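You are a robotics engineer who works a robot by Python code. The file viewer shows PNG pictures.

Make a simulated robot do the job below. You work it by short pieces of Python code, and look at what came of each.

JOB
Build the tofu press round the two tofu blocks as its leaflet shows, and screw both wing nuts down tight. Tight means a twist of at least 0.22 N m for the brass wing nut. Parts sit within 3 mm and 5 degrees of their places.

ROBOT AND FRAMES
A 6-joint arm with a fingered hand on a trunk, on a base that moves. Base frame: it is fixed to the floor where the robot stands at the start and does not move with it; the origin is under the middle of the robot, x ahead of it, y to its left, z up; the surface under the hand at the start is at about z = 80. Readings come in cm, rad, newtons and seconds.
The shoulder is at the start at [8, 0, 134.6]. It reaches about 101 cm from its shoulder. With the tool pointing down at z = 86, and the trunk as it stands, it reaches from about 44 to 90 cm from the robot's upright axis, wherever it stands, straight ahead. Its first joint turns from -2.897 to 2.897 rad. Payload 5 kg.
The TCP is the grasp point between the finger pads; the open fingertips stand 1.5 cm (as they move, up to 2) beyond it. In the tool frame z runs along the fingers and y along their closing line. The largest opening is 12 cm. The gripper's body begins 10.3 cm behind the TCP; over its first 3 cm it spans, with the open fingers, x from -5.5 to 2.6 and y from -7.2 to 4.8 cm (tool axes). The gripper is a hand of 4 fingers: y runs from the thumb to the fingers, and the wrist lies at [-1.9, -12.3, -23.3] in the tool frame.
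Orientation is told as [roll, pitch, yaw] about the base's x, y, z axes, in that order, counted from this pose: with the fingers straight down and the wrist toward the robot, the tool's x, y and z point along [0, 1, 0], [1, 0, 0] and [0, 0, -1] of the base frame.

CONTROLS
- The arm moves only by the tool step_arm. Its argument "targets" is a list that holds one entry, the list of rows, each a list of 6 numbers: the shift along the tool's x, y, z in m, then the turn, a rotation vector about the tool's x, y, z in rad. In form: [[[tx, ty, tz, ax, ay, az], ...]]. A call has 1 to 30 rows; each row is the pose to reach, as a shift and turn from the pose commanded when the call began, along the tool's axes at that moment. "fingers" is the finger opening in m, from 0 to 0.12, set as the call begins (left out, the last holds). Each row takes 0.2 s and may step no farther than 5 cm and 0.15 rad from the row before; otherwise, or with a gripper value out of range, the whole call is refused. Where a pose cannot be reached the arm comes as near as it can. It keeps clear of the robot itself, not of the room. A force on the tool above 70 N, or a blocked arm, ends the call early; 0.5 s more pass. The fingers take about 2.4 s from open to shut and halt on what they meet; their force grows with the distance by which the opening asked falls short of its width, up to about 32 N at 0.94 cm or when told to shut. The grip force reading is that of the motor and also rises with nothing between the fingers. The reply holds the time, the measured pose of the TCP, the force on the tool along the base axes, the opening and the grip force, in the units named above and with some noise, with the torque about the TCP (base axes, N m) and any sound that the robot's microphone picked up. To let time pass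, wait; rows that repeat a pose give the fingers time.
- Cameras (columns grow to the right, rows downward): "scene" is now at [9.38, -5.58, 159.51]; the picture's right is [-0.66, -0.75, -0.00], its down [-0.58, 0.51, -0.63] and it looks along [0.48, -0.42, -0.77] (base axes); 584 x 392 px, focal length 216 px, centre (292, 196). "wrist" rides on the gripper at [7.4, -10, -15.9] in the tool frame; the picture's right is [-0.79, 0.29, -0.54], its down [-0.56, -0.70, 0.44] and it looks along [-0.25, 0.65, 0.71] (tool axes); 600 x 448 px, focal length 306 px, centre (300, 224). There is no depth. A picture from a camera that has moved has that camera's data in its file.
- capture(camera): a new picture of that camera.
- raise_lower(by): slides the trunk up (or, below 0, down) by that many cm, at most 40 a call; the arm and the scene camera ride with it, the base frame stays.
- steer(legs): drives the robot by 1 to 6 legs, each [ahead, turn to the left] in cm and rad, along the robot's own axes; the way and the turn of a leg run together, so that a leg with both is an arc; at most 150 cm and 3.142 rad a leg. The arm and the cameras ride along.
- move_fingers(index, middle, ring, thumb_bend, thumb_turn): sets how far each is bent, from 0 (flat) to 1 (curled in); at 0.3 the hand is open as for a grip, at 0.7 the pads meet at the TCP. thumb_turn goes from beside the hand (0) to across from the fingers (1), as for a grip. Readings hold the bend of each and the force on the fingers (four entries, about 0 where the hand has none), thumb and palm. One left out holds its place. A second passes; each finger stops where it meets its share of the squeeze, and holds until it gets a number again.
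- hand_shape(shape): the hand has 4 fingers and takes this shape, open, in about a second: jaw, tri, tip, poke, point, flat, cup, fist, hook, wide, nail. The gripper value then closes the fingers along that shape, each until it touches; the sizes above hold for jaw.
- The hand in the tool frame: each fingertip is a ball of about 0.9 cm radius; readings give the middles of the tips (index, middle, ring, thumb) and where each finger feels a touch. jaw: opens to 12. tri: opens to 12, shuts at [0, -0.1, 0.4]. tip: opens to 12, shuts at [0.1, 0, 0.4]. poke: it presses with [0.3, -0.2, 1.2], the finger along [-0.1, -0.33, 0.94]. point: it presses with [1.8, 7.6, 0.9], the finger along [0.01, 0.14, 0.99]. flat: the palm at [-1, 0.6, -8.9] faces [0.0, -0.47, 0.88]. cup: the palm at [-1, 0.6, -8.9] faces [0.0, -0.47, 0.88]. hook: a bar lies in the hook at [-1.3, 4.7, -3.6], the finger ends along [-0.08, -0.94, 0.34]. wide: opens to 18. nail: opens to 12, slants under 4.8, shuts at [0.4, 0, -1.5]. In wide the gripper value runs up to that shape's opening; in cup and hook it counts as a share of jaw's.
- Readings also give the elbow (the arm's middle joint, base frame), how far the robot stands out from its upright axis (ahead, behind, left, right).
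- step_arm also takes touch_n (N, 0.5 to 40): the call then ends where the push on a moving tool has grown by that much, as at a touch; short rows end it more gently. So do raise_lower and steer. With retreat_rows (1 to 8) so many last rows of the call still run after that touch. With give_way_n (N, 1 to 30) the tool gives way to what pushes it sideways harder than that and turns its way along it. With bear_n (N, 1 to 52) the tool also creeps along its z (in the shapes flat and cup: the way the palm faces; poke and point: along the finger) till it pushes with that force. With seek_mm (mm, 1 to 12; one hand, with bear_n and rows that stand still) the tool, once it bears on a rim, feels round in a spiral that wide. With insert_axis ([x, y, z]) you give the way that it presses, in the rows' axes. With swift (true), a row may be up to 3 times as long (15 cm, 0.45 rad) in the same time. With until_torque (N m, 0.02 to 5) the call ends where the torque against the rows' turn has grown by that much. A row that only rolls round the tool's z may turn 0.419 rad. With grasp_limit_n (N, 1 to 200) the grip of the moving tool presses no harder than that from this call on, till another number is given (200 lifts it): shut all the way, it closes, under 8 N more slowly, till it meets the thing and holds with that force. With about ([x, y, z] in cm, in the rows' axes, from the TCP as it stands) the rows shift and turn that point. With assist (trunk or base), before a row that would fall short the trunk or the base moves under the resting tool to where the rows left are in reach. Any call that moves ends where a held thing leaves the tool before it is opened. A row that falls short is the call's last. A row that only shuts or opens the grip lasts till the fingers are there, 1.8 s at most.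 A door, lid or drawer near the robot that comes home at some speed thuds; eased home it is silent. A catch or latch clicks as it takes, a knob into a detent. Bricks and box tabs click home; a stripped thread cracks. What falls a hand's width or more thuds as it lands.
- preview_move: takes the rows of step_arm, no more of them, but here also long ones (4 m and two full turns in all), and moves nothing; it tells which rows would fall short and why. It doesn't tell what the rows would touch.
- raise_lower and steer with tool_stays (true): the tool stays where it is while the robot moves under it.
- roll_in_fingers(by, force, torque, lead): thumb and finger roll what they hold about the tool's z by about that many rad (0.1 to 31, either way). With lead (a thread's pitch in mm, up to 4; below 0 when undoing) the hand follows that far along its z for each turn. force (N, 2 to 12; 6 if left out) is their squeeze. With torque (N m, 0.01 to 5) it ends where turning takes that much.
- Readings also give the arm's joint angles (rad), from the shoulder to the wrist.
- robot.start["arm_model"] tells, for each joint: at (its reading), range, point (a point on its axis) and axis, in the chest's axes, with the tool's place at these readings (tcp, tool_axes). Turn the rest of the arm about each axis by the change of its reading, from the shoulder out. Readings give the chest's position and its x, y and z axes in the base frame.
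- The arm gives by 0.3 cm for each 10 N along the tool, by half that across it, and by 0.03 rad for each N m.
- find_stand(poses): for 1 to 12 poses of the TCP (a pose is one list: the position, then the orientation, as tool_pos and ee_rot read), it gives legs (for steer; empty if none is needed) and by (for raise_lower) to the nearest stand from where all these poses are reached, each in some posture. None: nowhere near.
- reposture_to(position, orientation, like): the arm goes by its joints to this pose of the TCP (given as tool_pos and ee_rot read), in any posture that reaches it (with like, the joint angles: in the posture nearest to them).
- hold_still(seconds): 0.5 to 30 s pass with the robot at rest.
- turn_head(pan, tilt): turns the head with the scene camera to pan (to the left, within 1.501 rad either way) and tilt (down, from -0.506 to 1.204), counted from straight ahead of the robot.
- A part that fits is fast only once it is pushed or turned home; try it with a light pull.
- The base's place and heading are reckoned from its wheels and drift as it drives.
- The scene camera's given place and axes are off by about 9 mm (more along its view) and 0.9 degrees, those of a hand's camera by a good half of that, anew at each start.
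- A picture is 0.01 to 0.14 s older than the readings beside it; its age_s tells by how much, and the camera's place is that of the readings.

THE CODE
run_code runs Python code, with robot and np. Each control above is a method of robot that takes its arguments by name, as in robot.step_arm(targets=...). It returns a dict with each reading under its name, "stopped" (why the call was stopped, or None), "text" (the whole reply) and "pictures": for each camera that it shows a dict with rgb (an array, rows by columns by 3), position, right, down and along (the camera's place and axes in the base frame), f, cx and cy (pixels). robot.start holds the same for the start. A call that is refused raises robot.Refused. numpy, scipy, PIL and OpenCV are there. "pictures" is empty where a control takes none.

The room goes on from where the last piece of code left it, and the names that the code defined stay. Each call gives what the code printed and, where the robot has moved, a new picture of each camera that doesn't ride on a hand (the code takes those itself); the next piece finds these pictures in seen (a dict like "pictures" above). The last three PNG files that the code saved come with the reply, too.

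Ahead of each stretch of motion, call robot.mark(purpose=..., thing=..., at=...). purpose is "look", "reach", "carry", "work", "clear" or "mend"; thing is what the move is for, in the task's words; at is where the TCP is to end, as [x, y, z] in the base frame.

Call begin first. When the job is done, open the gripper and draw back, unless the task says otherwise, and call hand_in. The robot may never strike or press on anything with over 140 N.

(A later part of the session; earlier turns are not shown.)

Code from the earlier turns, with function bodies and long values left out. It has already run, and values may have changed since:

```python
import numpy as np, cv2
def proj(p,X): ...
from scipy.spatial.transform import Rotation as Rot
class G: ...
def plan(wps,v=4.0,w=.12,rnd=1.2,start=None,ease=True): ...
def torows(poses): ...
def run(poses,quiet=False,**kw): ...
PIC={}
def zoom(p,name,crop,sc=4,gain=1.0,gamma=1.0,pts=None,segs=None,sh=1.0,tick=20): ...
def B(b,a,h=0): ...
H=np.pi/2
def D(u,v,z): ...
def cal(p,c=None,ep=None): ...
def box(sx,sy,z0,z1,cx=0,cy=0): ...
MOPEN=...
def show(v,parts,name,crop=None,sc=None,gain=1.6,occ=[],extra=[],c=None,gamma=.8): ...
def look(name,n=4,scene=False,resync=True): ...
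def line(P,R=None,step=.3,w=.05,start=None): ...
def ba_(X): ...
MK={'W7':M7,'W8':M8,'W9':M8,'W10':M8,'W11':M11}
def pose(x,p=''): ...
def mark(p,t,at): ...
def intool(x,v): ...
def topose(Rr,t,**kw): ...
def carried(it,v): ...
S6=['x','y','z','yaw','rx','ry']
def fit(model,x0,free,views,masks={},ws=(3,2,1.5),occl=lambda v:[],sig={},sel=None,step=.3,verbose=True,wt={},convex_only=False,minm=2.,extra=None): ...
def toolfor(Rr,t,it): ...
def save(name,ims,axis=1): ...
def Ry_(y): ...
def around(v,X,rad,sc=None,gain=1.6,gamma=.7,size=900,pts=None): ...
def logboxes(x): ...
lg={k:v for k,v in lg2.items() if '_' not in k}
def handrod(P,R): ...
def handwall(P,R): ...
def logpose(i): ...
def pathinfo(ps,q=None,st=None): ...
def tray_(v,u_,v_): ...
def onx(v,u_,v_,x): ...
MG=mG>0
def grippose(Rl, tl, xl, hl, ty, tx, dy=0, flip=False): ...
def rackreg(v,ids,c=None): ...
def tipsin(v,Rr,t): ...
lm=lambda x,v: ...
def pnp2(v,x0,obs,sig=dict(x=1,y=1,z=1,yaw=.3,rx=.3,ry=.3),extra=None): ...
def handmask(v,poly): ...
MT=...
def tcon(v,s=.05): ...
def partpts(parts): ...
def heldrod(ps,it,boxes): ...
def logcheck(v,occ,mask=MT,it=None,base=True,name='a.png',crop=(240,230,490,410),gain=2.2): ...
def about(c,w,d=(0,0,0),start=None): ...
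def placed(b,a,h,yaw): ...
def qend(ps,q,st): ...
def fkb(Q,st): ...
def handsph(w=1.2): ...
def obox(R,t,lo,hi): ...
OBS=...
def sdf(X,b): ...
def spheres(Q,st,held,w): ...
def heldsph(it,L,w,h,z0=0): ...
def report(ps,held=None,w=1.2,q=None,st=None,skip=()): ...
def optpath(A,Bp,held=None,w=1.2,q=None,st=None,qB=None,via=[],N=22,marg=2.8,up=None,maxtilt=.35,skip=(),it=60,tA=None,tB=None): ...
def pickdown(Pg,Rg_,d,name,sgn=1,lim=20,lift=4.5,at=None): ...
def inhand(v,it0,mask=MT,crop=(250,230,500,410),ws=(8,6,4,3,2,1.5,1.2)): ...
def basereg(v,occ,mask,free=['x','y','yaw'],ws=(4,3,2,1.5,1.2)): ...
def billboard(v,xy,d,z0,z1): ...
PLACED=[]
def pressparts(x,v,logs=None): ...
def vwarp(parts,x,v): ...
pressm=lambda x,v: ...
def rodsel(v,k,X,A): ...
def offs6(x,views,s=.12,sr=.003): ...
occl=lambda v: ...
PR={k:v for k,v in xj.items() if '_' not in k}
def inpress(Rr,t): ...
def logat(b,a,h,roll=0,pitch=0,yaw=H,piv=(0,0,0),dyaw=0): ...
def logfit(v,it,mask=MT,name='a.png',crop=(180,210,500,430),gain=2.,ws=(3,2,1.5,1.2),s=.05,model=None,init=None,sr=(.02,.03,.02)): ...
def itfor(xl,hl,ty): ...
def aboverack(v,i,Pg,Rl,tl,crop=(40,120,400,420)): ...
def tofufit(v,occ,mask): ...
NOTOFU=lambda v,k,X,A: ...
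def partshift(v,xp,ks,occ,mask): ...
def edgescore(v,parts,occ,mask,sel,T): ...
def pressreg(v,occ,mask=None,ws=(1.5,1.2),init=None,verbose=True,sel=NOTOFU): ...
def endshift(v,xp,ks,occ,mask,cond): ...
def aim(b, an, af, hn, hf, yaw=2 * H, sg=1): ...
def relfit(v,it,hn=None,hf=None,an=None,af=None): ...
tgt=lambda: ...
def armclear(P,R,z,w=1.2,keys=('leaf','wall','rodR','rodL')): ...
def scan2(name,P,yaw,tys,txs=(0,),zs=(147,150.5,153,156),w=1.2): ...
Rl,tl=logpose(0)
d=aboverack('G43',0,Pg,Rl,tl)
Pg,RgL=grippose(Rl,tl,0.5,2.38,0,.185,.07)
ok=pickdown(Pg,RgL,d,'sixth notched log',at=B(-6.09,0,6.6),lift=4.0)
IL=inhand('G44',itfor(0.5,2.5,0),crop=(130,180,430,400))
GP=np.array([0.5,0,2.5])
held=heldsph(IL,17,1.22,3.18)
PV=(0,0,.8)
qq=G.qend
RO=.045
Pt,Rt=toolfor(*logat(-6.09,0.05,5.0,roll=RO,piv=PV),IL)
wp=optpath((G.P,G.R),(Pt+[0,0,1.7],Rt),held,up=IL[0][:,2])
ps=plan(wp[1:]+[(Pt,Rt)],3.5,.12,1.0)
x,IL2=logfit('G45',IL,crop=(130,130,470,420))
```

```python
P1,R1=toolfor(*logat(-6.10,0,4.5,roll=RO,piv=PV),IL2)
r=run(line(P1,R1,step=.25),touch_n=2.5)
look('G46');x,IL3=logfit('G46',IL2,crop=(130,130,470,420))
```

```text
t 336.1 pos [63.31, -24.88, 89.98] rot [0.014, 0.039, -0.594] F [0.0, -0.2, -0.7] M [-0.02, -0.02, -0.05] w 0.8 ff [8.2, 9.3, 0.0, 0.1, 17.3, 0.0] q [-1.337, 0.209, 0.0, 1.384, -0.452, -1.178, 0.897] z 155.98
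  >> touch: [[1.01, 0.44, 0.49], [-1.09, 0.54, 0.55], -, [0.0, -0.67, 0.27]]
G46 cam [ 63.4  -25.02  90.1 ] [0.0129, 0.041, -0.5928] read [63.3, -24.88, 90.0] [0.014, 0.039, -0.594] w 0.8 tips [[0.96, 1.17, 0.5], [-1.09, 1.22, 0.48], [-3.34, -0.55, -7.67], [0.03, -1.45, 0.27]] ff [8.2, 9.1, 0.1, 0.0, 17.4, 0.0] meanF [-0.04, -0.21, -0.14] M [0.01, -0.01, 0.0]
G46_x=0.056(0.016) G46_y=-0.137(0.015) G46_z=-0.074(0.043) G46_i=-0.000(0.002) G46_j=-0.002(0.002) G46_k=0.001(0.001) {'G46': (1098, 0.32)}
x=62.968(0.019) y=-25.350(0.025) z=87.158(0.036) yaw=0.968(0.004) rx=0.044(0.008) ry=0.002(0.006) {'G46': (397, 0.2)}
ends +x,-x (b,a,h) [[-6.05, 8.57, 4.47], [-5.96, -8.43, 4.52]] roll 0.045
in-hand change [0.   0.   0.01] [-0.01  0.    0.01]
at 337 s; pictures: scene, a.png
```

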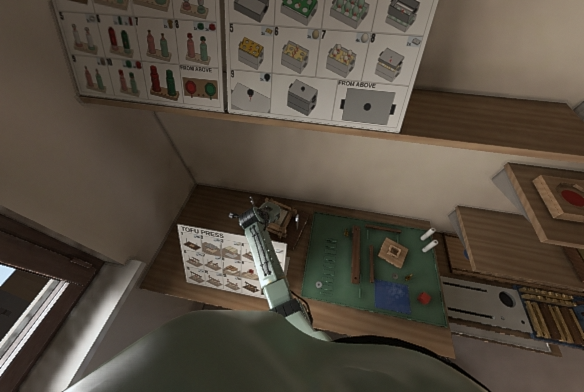

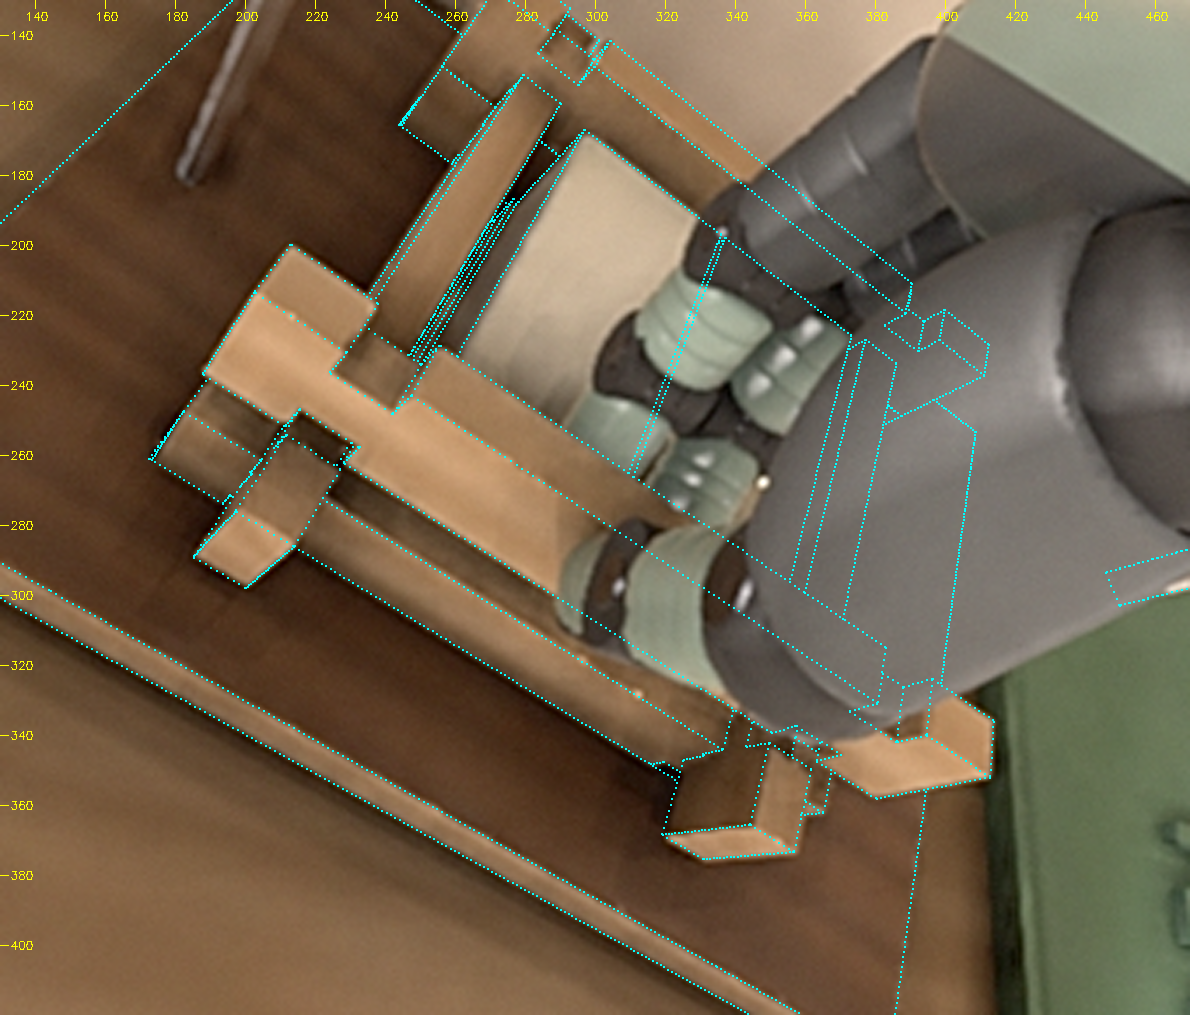

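```python
P1,R1=toolfor(*logat(-6.085,0,4.45,roll=RO,piv=PV,dyaw=.001),IL3);P2,R2=toolfor(*logat(-6.085,0,3.5,roll=RO,piv=PV,dyaw=.001),IL3)
ps=[(P1,R1)]+line(P2,R2,step=.12,start=(P1,R1))
r=run(ps,touch_n=2.0)
look('G47');x,IL4=logfit('G47',IL3,crop=(130,130,470,420))
```

```text
t 339.1 pos [63.27, -24.95, 89.15] rot [0.014, 0.037, -0.594] F [-0.1, 0.9, 0.0] M [0.0, -0.01, 0.01] w 0.8 ff [9.5, 9.1, 0.0, 0.1, 17.7, 0.0] q [-1.337, 0.208, 0.0, 1.361, -0.457, -1.155, 0.911] z 155.98
  >> touch: [[0.99, 0.56, 0.65], [-1.17, 0.52, 0.49], -, [-0.01, -0.71, 0.28]]
  >> stopped in row 9: the force on the tool changed by as much as was asked; the commanded pose now lies on the row's line, as far along as the tool got
G47 cam [ 63.25 -24.96  89.29] [0.0156, 0.0404, -0.5933] read [63.02, -24.84, 89.2] [0.014, 0.037, -0.594] w 0.8 tips [[1.03, 1.05, 0.43], [-1.11, 1.05, 0.5], [-3.34, -0.55, -7.67], [0.03, -1.45, 0.27]] ff [9.0, 9.1, 0.0, 0.0, 17.7, 0.0] meanF [0.23, -0.11, 0.32] M [0.0, -0.02, -0.02]
G47_x=0.115(0.016) G47_y=-0.081(0.015) G47_z=-0.007(0.042) G47_i=0.001(0.002) G47_j=-0.002(0.002) G47_k=0.001(0.001) {'G47': (1064, 0.32)}
x=62.819(0.020) y=-25.280(0.026) z=86.335(0.036) yaw=0.973(0.004) rx=0.046(0.009) ry=-0.002(0.006) {'G47': (378, 0.21)}
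ends +x,-x (b,a,h) [[-6.27, 8.46, 3.61], [-6.09, -8.53, 3.6]] roll 0.047
in-hand change [ 0.   -0.    0.01] [-0.01 -0.    0.01]
at 340 s; pictures: scene, a.png
```

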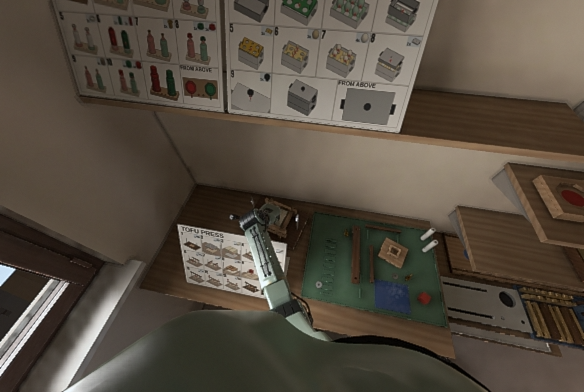

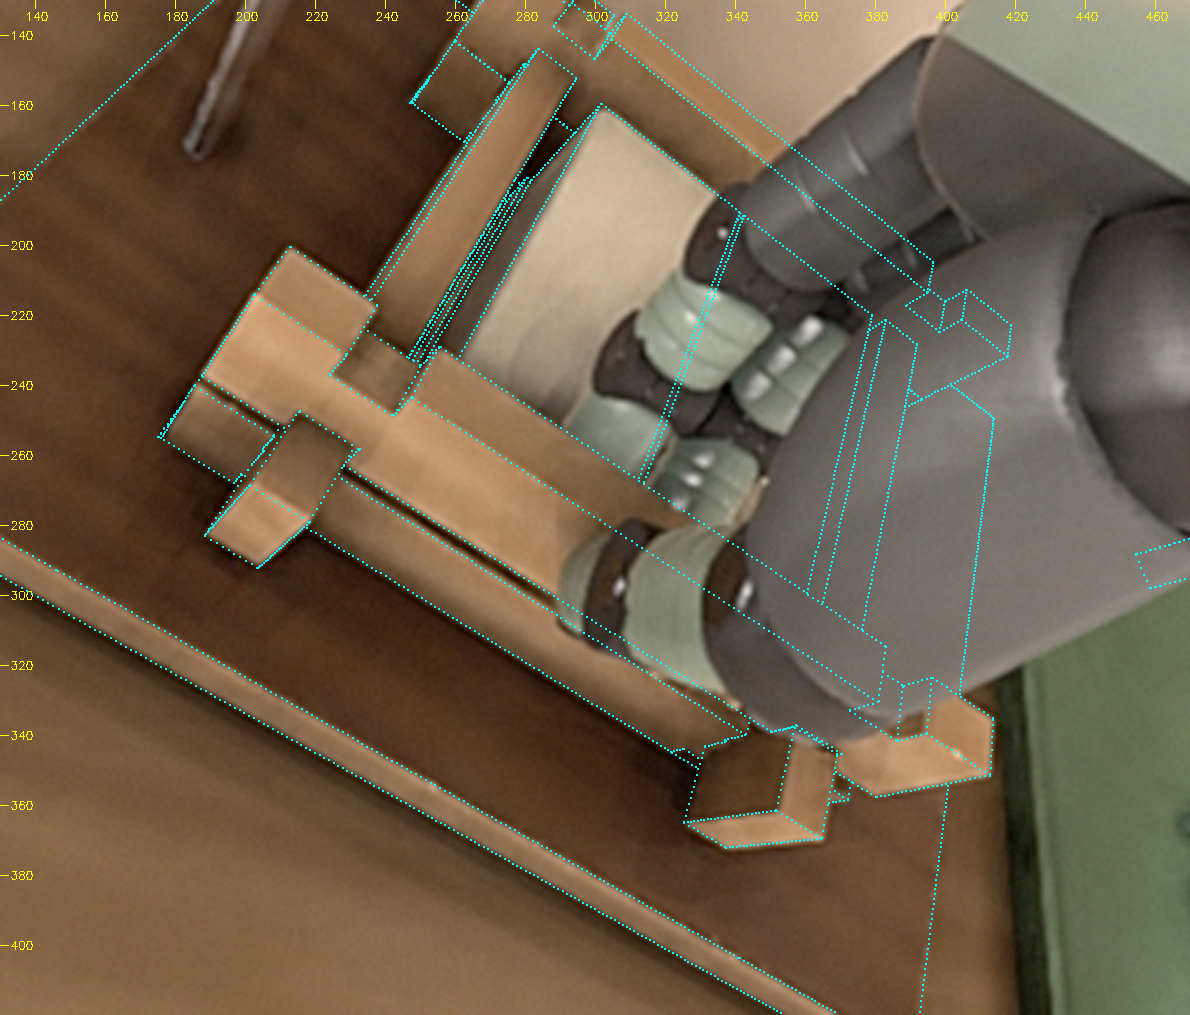

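```python
Rb,tb=G.reg
def Bp_(b,a,h): return tb+Rb@[b,a,h]
ims=[]
for a in (6.08,-6.08):
    c=cal(PIC['G47']);pts=[Bp_(b,a+s*.61,4.4) for b in(-6.725,-5.425,-8.5) for s in(-1,1)]
    ims.append(around('G47',Bp_(-6.5,a,4.4),2.6,sc=9,gain=2.0,pts=pts))
save('a.png',ims)
for v in ('G44','G45','G46','G47'):
    x0=carried(IL,v);MK[v]=MT
    x=fit(lm,x0,S6,[v],MK,ws=(3,2,1.5,1.2),sig=dict(x=.3,y=.3,z=.3,yaw=.1,rx=.05,ry=.05),step=.1,verbose=False,occl=lambda v:pressm(PR,v) if v!='G44' else [],extra=lambda y:(pose(y)[1]+pose(y)[0]@GP-pose(x0)[1]-pose(x0)[0]@GP)/.05)
    i2=intool(x,v);print(v,Rot.from_matrix(IL[0].T@i2[0]).as_rotvec().round(4),(i2[1]+i2[0]@GP).round(3))
```

```text
G44 [ 0.  0. -0.] [ 0.03 -0.04  0.45]
G45 [ 0.01  0.   -0.  ] [ 0.   -0.04  0.44]
G46 [0.01 0.   0.  ] [-0.01 -0.04  0.44]
G47 [ 0.01 -0.    0.01] [-0.02 -0.05  0.44]
at 340 s; pictures: a.png
```

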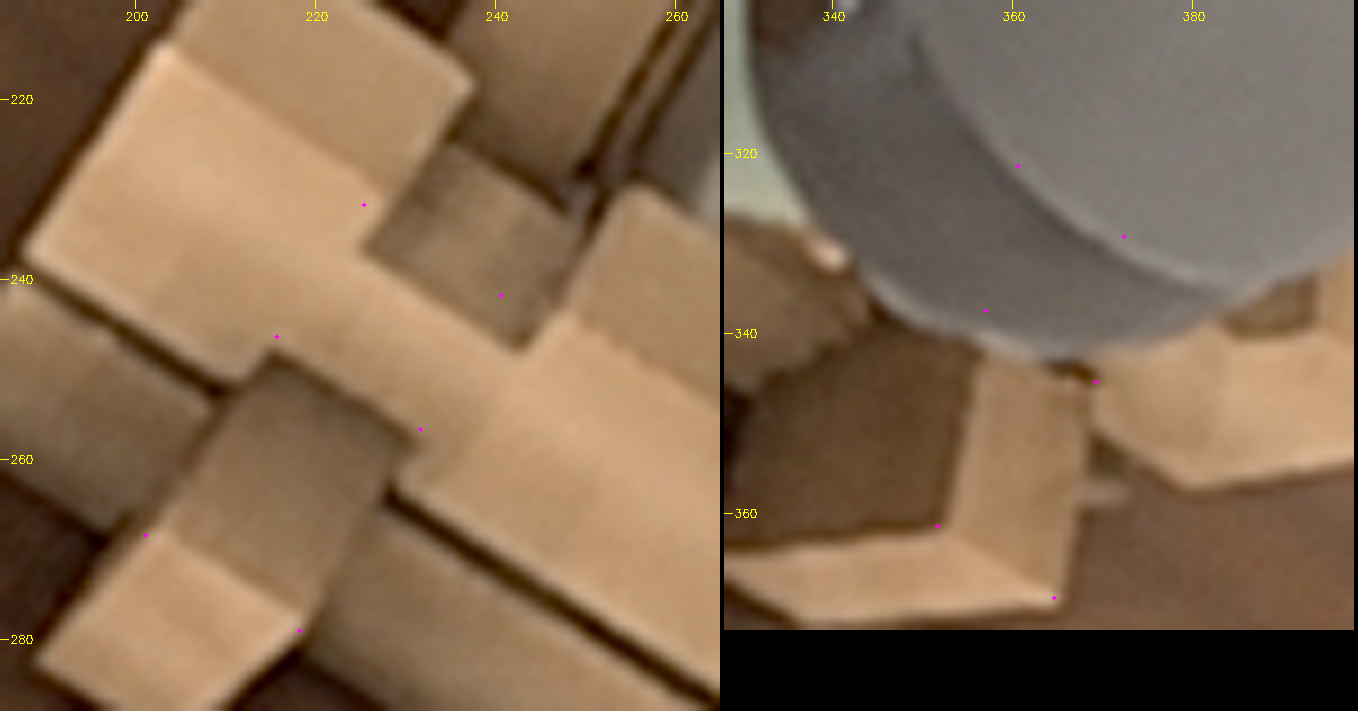

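```python
P1,R1=toolfor(*logat(-6.075,-0.02,3.6,roll=RO,piv=PV,dyaw=-.002),IL4)
print(P1-G.P,Rot.from_matrix(R1@G.R.T).as_rotvec())
r=run(line(P1,R1,step=.06,w=.006),quiet=False)
look('G48');x,IL5=logfit('G48',IL4,crop=(130,130,470,420))
Rb,tb=G.reg;ims=[]
for a in (6.08,-6.08):
    pts=[Bp_(b,a+s*.61,4.4) for b in(-6.725,-5.425,-8.5) for s in(-1,1)]
    ims.append(around('G48',Bp_(-6.5,a,4.4),2.6,sc=9,gain=2.0,pts=pts))
save('a.png',ims)
```

```text
[ 0.07 -0.03 -0.01] [-0.   -0.   -0.01]
t 340.4 pos [63.31, -24.88, 89.22] rot [0.014, 0.038, -0.612] F [0.3, 0.9, 0.4] M [-0.03, -0.02, -0.02] w 0.8 ff [8.8, 9.1, 0.0, 0.0, 17.6, 0.1] q [-1.339, 0.211, 0.0, 1.358, -0.466, -1.164, 0.93] z 155.98
  >> touch: [[1.05, 0.53, 0.5], [-1.09, 0.51, 0.44], -, [0.03, -0.74, 0.28]]
G48 cam [ 63.27 -25.02  89.22] [0.0142, 0.0421, -0.6114] read [63.3, -24.85, 89.22] [0.015, 0.041, -0.612] w 0.8 tips [[1.03, 1.05, 0.43], [-1.11, 1.05, 0.5], [-3.34, -0.55, -7.67], [0.03, -1.45, 0.27]] ff [9.0, 9.1, 0.1, 0.0, 17.7, 0.1] meanF [0.41, 0.07, 0.15] M [0.0, -0.01, 0.03]
G48_x=0.024(0.016) G48_y=-0.079(0.015) G48_z=-0.106(0.040) G48_i=-0.000(0.002) G48_j=-0.001(0.002) G48_k=0.000(0.001) {'G48': (1044, 0.3)}
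x=62.825(0.020) y=-25.333(0.025) z=86.264(0.037) yaw=0.956(0.004) rx=0.048(0.009) ry=-0.001(0.006) {'G48': (382, 0.21)}
ends +x,-x (b,a,h) [[-6.02, 8.48, 3.64], [-6.12, -8.52, 3.63]] roll 0.049
in-hand change [0. 0. 0.] [-0.   -0.    0.01]
at 341 s; pictures: scene, a.png
```

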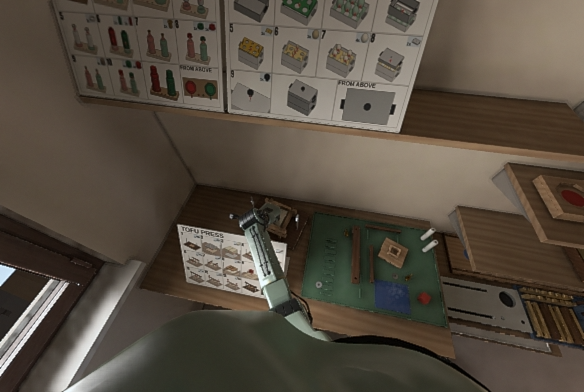

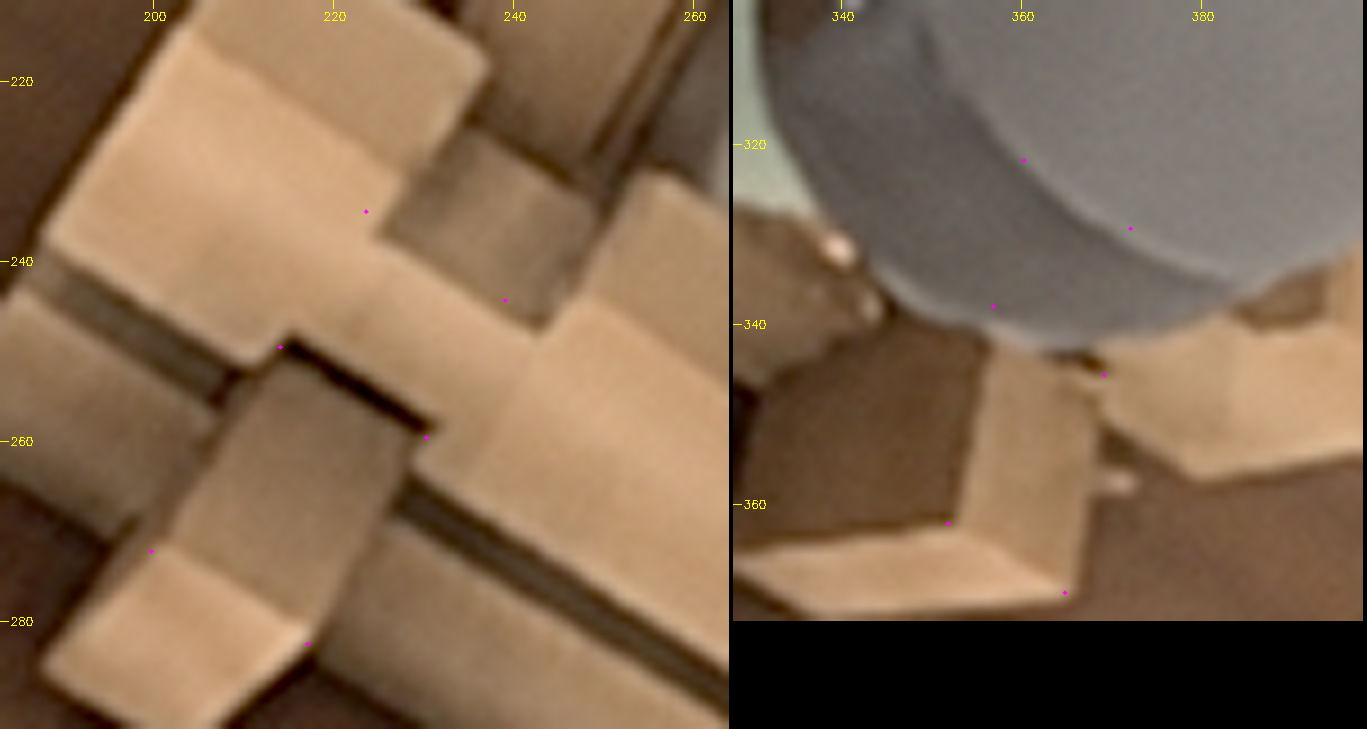

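```python
P1,R1=toolfor(*logat(-6.06,-0.02,3.53,roll=RO,piv=PV,dyaw=-.001),IL5)
print(P1-G.P,Rot.from_matrix(R1@G.R.T).as_rotvec()*10)
r=run(line(P1,R1,step=.06,w=.003),quiet=False)
look('G49');x,IL6=logfit('G49',IL5,crop=(130,130,470,420))
Rb,tb=G.reg;ims=[]
for a in (6.08,-6.08):
    pts=[Bp_(b,a+s*.61,4.4) for b in(-6.725,-5.425,-8.5) for s in(-1,1)]
    ims.append(around('G49',Bp_(-6.5,a,4.4),2.6,sc=9,gain=2.0,pts=pts))
save('a.png',ims)
```

```text
[-0.03  0.03 -0.1 ] [-0.02 -0.03  0.05]
t 341.9 pos [63.15, -25.08, 89.23] rot [0.009, 0.03, -0.605] F [-0.5, -1.3, -0.7] M [0.0, -0.02, 0.02] w 0.86 ff [8.5, 10.1, 0.1, 0.1, 18.6, 0.0] q [-1.342, 0.208, 0.0, 1.358, -0.475, -1.157, 0.93] z 155.98
  >> touch: [[0.99, 0.49, 0.35], [-1.08, 0.55, 0.52], -, [0.0, -0.67, 0.29]]
G49 cam [ 63.19 -25.06  89.38] [0.0105, 0.0335, -0.6057] read [63.18, -25.07, 89.21] [0.011, 0.03, -0.606] w 0.87 tips [[1.03, 1.11, 0.45], [-1.09, 1.14, 0.39], [-3.34, -0.55, -7.67], [0.03, -1.45, 0.27]] ff [8.7, 10.1, 0.1, 0.0, 18.5, 0.0] meanF [0.11, 0.2, -0.06] M [0.02, -0.01, -0.01]
G49_x=-0.029(0.017) G49_y=-0.130(0.015) G49_z=0.127(0.041) G49_i=-0.000(0.002) G49_j=-0.001(0.002) G49_k=0.000(0.001) {'G49': (1044, 0.33)}
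x=62.811(0.020) y=-25.385(0.027) z=86.415(0.037) yaw=0.965(0.004) rx=0.027(0.009) ry=-0.006(0.006) {'G49': (377, 0.19)}
ends +x,-x (b,a,h) [[-6.07, 8.5, 3.6], [-6.0, -8.5, 3.51]] roll 0.028
in-hand change [-0.01 -0.01  0.  ] [0.02 0.01 0.  ]
at 342 s; pictures: scene, a.png
```

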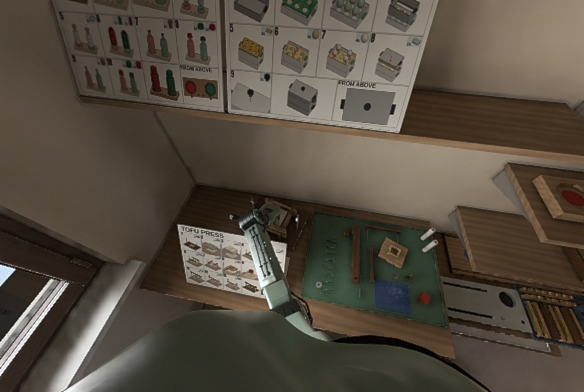

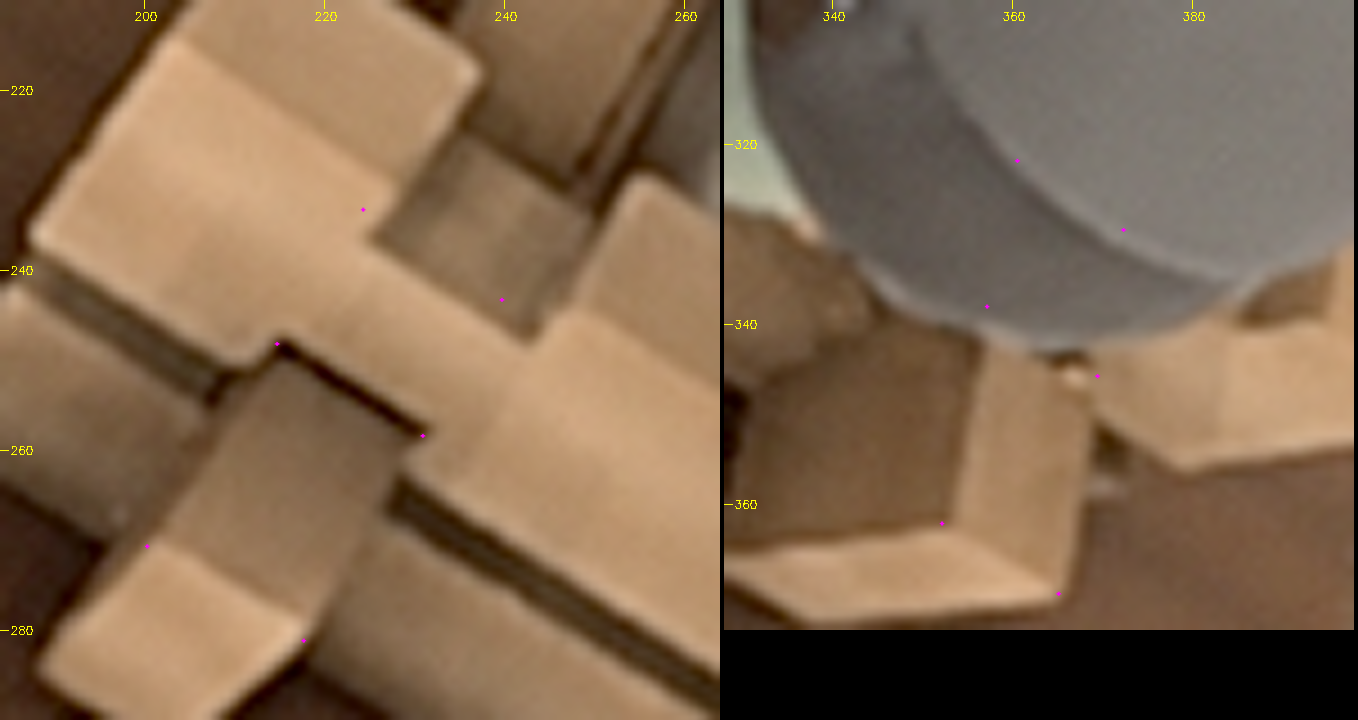

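```python
mark('clear','sixth notched log',G.P+[0,0,.1])
P0=G.P.copy()
r=run([(P0+[0,0,.02],G.R),(P0+[0,0,.1],G.R),(P0+[0,0,.1],G.R)],fingers=0.016)
look('G50')
x0=topose(*logat(-6.085,0,2.8));xp=pressreg('G50',lm(x0,0),MT|MG)
x0=topose(*logat(-6.085,0,2.8))
im1=show('G50',lm(x0,0)+pressm(xp,'G50'),'a.png',crop=(130,130,470,420),gain=2)
```

```text
t 343.8 pos [63.18, -25.06, 89.23] rot [0.011, 0.03, -0.606] F [-0.6, 0.0, 1.2] M [0.01, 0.0, 0.0] w 1.68 ff [0.2, 0.5, 0.0, 0.0, 0.1, 0.0] q [-1.344, 0.208, 0.0, 1.358, -0.475, -1.157, 0.932] z 155.98
  >> touch: [-, [-1.6, 1.18, 1.36], -, -]
G50 cam [ 63.2  -25.05  89.39] [0.0104, 0.0331, -0.6058] read [63.18, -25.07, 89.23] [0.011, 0.03, -0.606] w 1.63 tips [[1.08, 1.47, 0.46], [-0.97, 1.5, 0.39], [-3.34, -0.55, -7.67], [0.07, -1.7, 0.32]] ff [0.5, 0.3, 0.0, 0.0, 0.1, 0.1] meanF [-0.67, -0.45, 0.83] M [0.0, -0.01, 0.02]
G50_x=-0.015(0.016) G50_y=-0.127(0.015) G50_z=0.111(0.041) G50_i=0.000(0.002) G50_j=-0.001(0.002) G50_k=0.000(0.001) {'G50': (1043, 0.3)}
at 344 s; pictures: scene, a.png
```

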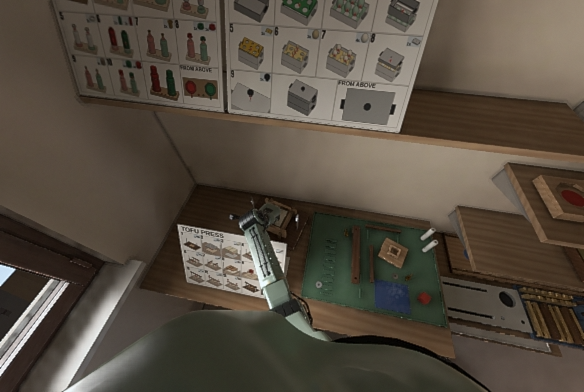

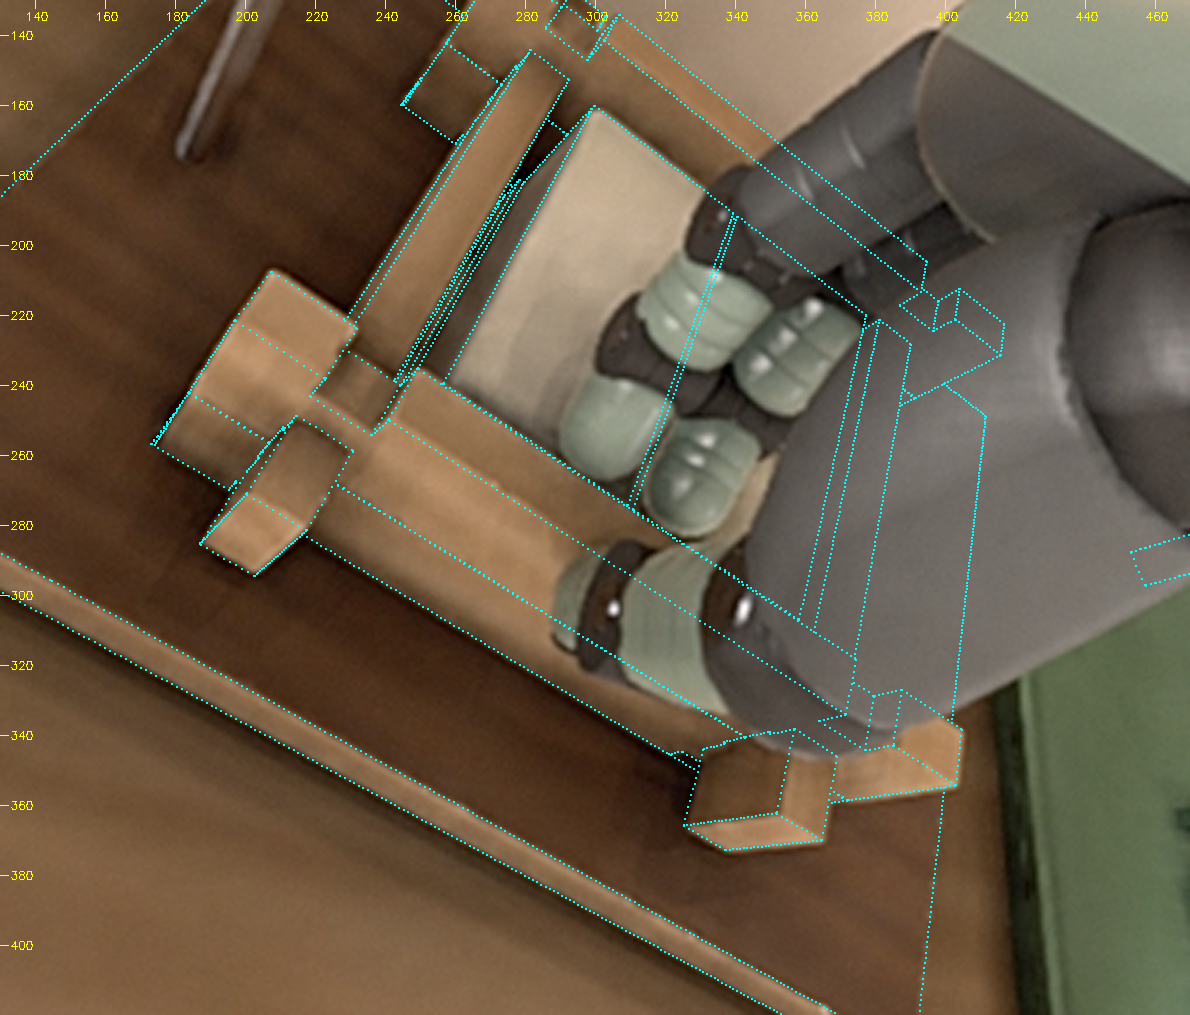

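```python
PLACED.append(('G50',-6.09,0,2.8,H,logboxes(lg)))
OBS['logF']=obox(OBS['logF'][0],OBS['logF'][1],[-6.7,-8.6,0],[-5.4,8.6,6.0])
def vis(X,rad=0):
    o=[]
    for v,p in PIC.items():
        try: c=cal(p)
        except Exception as e: continue
        d_=(X-c['position'])@c['along']
        if d_<3: continue
        uv=proj(c,X)
        if 5<uv[0]<2*c['cx']-5 and 5<uv[1]<2*c['cy']-5:
            if c['cx']==300 and MOPEN[int(uv[1]),int(uv[0])] and MG[int(uv[1]),int(uv[0])]: continue
            o.append((round(c['f']/d_,1),v))
    return sorted(o)[::-1]
for n,X in dict(s1a=D(55,-48.5,82),s1b=D(69,-48.5,82),s2a=D(80,-45,82),s2b=D(80,-59,82),lid=np.array([44,-81,82.]),red=np.array([21.5,-85,82.]),bar=np.array([45,-63,82.]),sl=np.array([43,-96,86.]),w1=np.array([34.3,-42.5,81.4]),w2=np.array([31.8,-76.3,81.2]),n1=np.array([54.9,-61.7,82]),n2=np.array([29.9,-81.3,82])).items(): print(n,vis(X)[:16])
print(list(PIC))
import os;print(os.listdir('.'))
```

```text
s1a [(np.float64(16.9), 'T2'), (np.float64(15.8), 'T3'), (np.float64(13.3), 'T11'), (np.float64(13.3), 'T1'), (np.float64(13.3), 'G21'), (np.float64(13.0), 'G29'), (np.float64(12.5), 'G22'), (np.float64(12.2), 'T10'), (np.float64(12.2), 'G30'), (np.float64(11.2), 'G37'), (np.float64(10.4), 'G38'), (np.float64(10.3), 'G43'), (np.float64(10.0), 'G44'), (np.float64(9.4), 'L1'), (np.float64(7.3), 'W2'), (np.float64(6.4), 'W0')]
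s1b [(np.float64(11.1), 'T3'), (np.float64(11.0), 'G3'), (np.float64(10.3), 'G1'), (np.float64(10.2), 'G2'), (np.float64(9.8), 'T1'), (np.float64(9.8), 'G12'), (np.float64(9.7), 'T11'), (np.float64(9.4), 'G4'), (np.float64(9.3), 'G13'), (np.float64(9.1), 'T10'), (np.float64(7.6), 'L1'), (np.float64(7.5), 'W6'), (np.float64(7.5), 'W5'), (np.float64(7.5), 'W4'), (np.float64(7.0), 'G47'), (np.float64(6.9), 'G50')]
s2a [(np.float64(11.2), 'W8'), (np.float64(11.1), 'W9'), (np.float64(10.4), 'W10'), (np.float64(9.3), 'W7'), (np.float64(8.4), 'T11'), (np.float64(7.9), 'T10'), (np.float64(7.3), 'G8'), (np.float64(7.3), 'G7'), (np.float64(7.3), 'G42'), (np.float64(7.3), 'G41'), (np.float64(7.2), 'G6'), (np.float64(7.2), 'G40'), (np.float64(7.1), 'G39'), (np.float64(6.8), 'L1'), (np.float64(6.5), 'G5'), (np.float64(6.5), 'G11')]
s2b [(np.float64(9.7), 'W9'), (np.float64(9.7), 'W8'), (np.float64(9.1), 'W10'), (np.float64(8.3), 'W7'), (np.float64(8.0), 'T2'), (np.float64(7.8), 'G1'), (np.float64(7.7), 'T3'), (np.float64(7.4), 'G4'), (np.float64(7.1), 'T11'), (np.float64(7.1), 'T1'), (np.float64(6.8), 'T10'), (np.float64(6.4), 'G42'), (np.float64(6.4), 'G41'), (np.float64(6.4), 'G40'), (np.float64(6.3), 'G39'), (np.float64(5.8), 'G5')]
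lid [(np.float64(9.7), 'G3'), (np.float64(9.3), 'T2'), (np.float64(9.3), 'G1'), (np.float64(9.1), 'G2'), (np.float64(9.0), 'T3'), (np.float64(8.8), 'G12'), (np.float64(8.7), 'G21'), (np.float64(8.4), 'G4'), (np.float64(8.4), 'G13'), (np.float64(8.3), 'G22'), (np.float64(8.1), 'T1'), (np.float64(7.5), 'G38'), (np.float64(6.9), 'W5'), (np.float64(6.9), 'W4'), (np.float64(6.8), 'W6'), (np.float64(6.2), 'G46')]
red [(np.float64(9.9), 'T11'), (np.float64(9.2), 'T10'), (np.float64(5.3), 'W1'), (np.float64(2.8), 'W14s'), (np.float64(2.8), 'W13s'), (np.float64(2.7), 'W15s'), (np.float64(2.6), 'W22s'), (np.float64(2.6), 'W21s'), (np.float64(2.6), 'W17s'), (np.float64(2.6), 'W16s'), (np.float64(2.5), 'W7s'), (np.float64(2.5), 'W6s'), (np.float64(2.4), 'W11s'), (np.float64(2.4), 'T4s'), (np.float64(2.4), 'T1s'), (np.float64(2.4), 'T14s')]
bar [(np.float64(12.7), 'G3'), (np.float64(11.9), 'G1'), (np.float64(11.7), 'T11'), (np.float64(11.7), 'G2'), (np.float64(11.2), 'G12'), (np.float64(11.1), 'G22'), (np.float64(10.9), 'T10'), (np.float64(10.6), 'G4'), (np.float64(10.5), 'G13'), (np.float64(8.8), 'L1'), (np.float64(8.4), 'W5'), (np.float64(8.4), 'W4'), (np.float64(8.3), 'W6'), (np.float64(7.8), 'G47'), (np.float64(7.7), 'G50'), (np.float64(7.7), 'G49')]
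sl [(np.float64(7.4), 'G22'), (np.float64(6.4), 'W4'), (np.float64(6.3), 'W6'), (np.float64(6.3), 'W5'), (np.float64(4.7), 'T9'), (np.float64(4.7), 'T8'), (np.float64(4.7), 'T6'), (np.float64(4.7), 'T5'), (np.float64(4.7), 'T13'), (np.float64(4.6), 'T12'), (np.float64(4.5), 'T7'), (np.float64(4.5), 'T4'), (np.float64(4.4), 'T14'), (np.float64(2.4), 'W5s'), (np.float64(2.4), 'W15s'), (np.float64(2.4), 'W14s')]
w1 [(np.float64(19.7), 'G29'), (np.float64(18.0), 'G30'), (np.float64(16.5), 'G37'), (np.float64(15.1), 'G38'), (np.float64(14.6), 'G43'), (np.float64(14.0), 'G44'), (np.float64(12.4), 'G15'), (np.float64(8.0), 'W2'), (np.float64(7.1), 'W0'), (np.float64(6.9), 'W3'), (np.float64(5.5), 'W1'), (np.float64(3.1), 'W5s'), (np.float64(2.6), 'W14s'), (np.float64(2.6), 'W13s'), (np.float64(2.6), 'S1'), (np.float64(2.5), 'W22s')]
w2 [(np.float64(11.9), 'T2'), (np.float64(11.4), 'T3'), (np.float64(11.0), 'G29'), (np.float64(10.5), 'G30'), (np.float64(10.2), 'G22'), (np.float64(10.0), 'T1'), (np.float64(9.6), 'G37'), (np.float64(9.5), 'T10'), (np.float64(8.9), 'G43'), (np.float64(8.9), 'G38'), (np.float64(8.7), 'G44'), (np.float64(7.7), 'L1'), (np.float64(6.1), 'W0'), (np.float64(4.9), 'W1'), (np.float64(2.6), 'W14s'), (np.float64(2.6), 'W13s')]
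n1 [(np.float64(14.6), 'W8'), (np.float64(14.5), 'W9'), (np.float64(13.3), 'W10'), (np.float64(11.5), 'W7'), (np.float64(10.4), 'G21'), (np.float64(9.9), 'G22'), (np.float64(9.7), 'G29'), (np.float64(9.3), 'G30'), (np.float64(8.7), 'G42'), (np.float64(8.7), 'G41'), (np.float64(8.5), 'G39'), (np.float64(8.2), 'L1'), (np.float64(7.5), 'W4'), (np.float64(7.4), 'W6'), (np.float64(7.4), 'W5'), (np.float64(7.2), 'G50')]
n2 [(np.float64(10.3), 'G30'), (np.float64(9.4), 'G37'), (np.float64(9.3), 'T1'), (np.float64(8.7), 'G43'), (np.float64(8.7), 'G38'), (np.float64(8.5), 'G44'), (np.float64(7.3), 'L1'), (np.float64(6.2), 'W0'), (np.float64(4.9), 'W1'), (np.float64(2.6), 'W14s'), (np.float64(2.6), 'W13s'), (np.float64(2.5), 'W22s'), (np.float64(2.5), 'W21s'), (np.float64(2.5), 'W17s'), (np.float64(2.5), 'W16s'), (np.float64(2.5), 'W15s')]
['W0', 'S2', 'W1', 'W2', 'S3', 'W3', 'S4', 'S0', 'S1', 'W4', 'W5', 'W5s', 'W6', 'W6s', 'W7', 'W7s', 'W8', 'W9', 'W10', 'W11', 'W11s', 'W12', 'W13', 'W13s', 'W14', 'W14s', 'W15', 'W15s', 'W16', 'W16s', 'W17', 'W17s', 'W18', 'W19', 'W20', 'W21', 'W21s', 'W22', 'W22s', 'W23', 'W24', 'W25', 'T1', 'T1s', 'T2', 'T3', 'T4', 'T4s', 'T5', 'T6', 'T7', 'T8', 'T9', 'L1', 'L1s', 'T10', 'T11', 'T12', 'T13', 'T14', 'T14s', 'G1', 'G1s', 'G2', 'G3', 'G4', 'G5', 'G6', 'G7', 'G8', 'G9', 'G10', 'G11', 'G12', 'G13', 'G14', 'G15', 'G16', 'G17', 'G18', 'G19', 'G20', 'G21', 'G22', 'G23', 'G24', 'G25', 'G26', 'G27', 'G28', 'G29', 'G30', 'G31', 'G32', 'G33', 'G34', 'G35', 'G36', 'G37', 'G38', 'G39', 'G40', 'G41', 'G42', 'G43', 'G44', 'G45', 'G46', 'G47', 'G48', 'G49', 'G50']
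['now.json', '.link', '.new', 'a.png', '.mark', 'c.png', '.shown', 'printed.txt', 'pics', 'b.png']
at 344 s; pictures: none, as the robot has not moved
```

```python
def full(v,sc=1.5,gain=1.5): 
    im=zoom(PIC[v],None,(0,0,600,448),sc,gain,.8,tick=50);cv2.putText(im,v,(im.shape[1]-80,im.shape[0]-10),0,.8,(255,255,0),2);return im
save('a.png',[full('L1'),full('T10')]);save('b.png',[full('T11'),full('G1')]);save('c.png',[full('W8'),full('T1')])
```

```text
at 344 s; pictures: a.png, b.png, c.png
```

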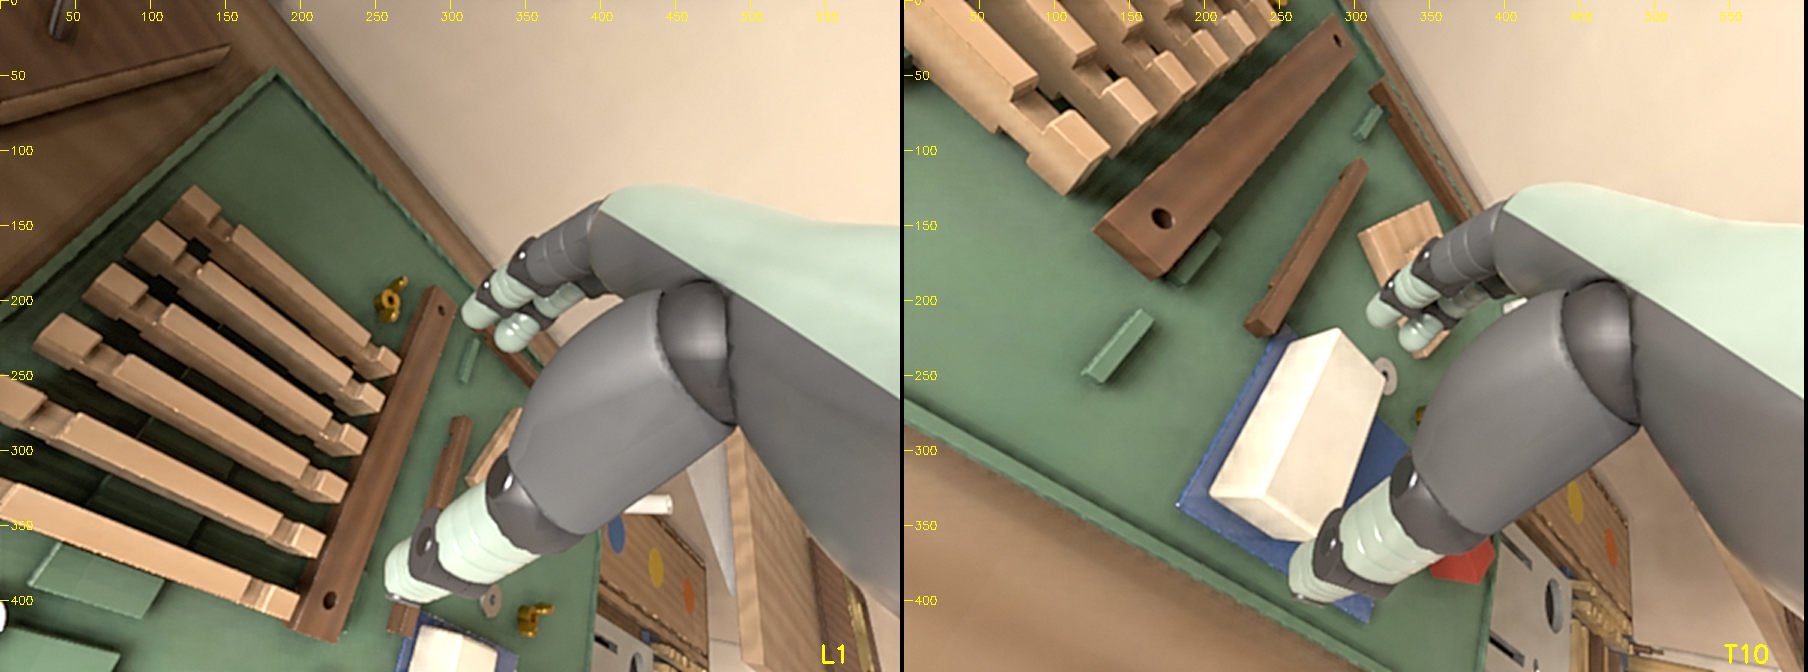

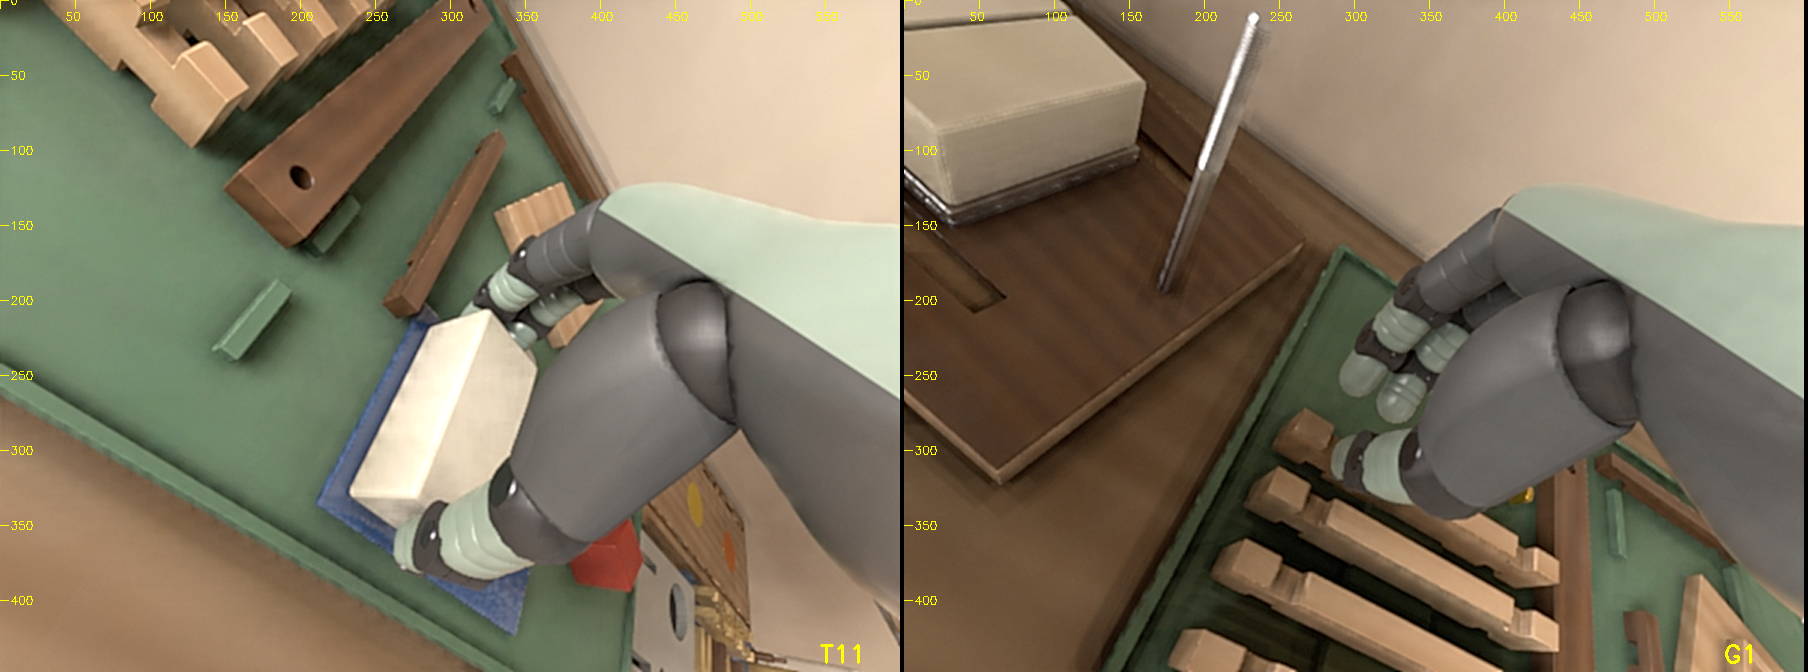

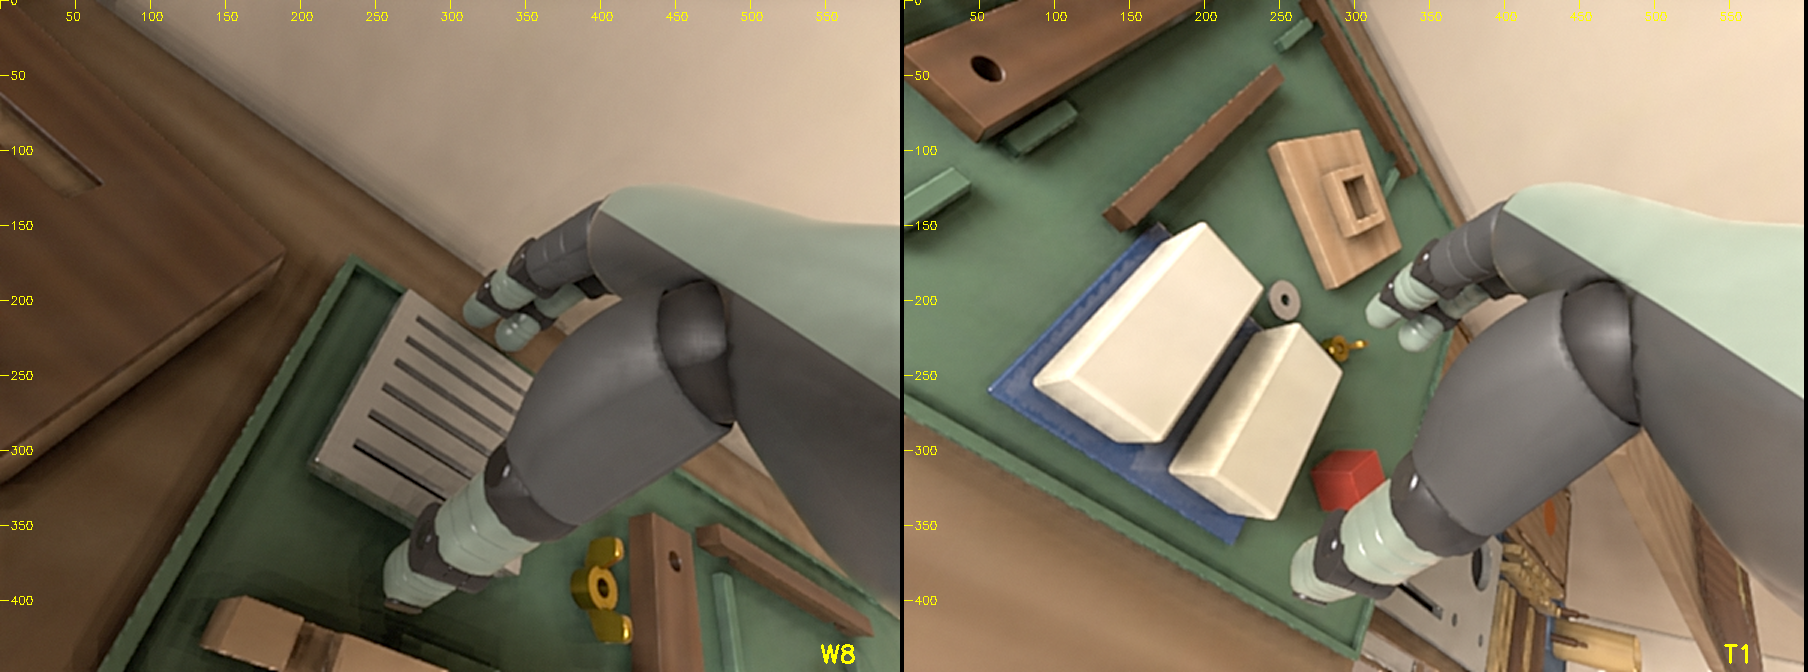

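```python
def stripboxes(x):
    L,w,h,nd,nw,p=[x[k] for k in('L','w','h','nd','nw','p')]
    e=(L/2+p+nw/2)/2;el=L/2-p-nw/2
    return [box(2*p-nw,w,0,h),box(el,w,0,h,e),box(el,w,0,h,-e),box(nw,w,nd,h,p),box(nw,w,nd,h,-p)]
save('a.png',[around(v,D(62,-48.5,81.7),10,size=800) for v in ('T1','T11')])
save('b.png',[around(v,D(62,-48.5,81.7),10,size=800) for v in ('G30','G38')])
save('c.png',[around(v,D(80,-52,81.7),10,size=600) for v in ('W8','G1','T2')])
```

```text
at 344 s; pictures: a.png, b.png, c.png
```

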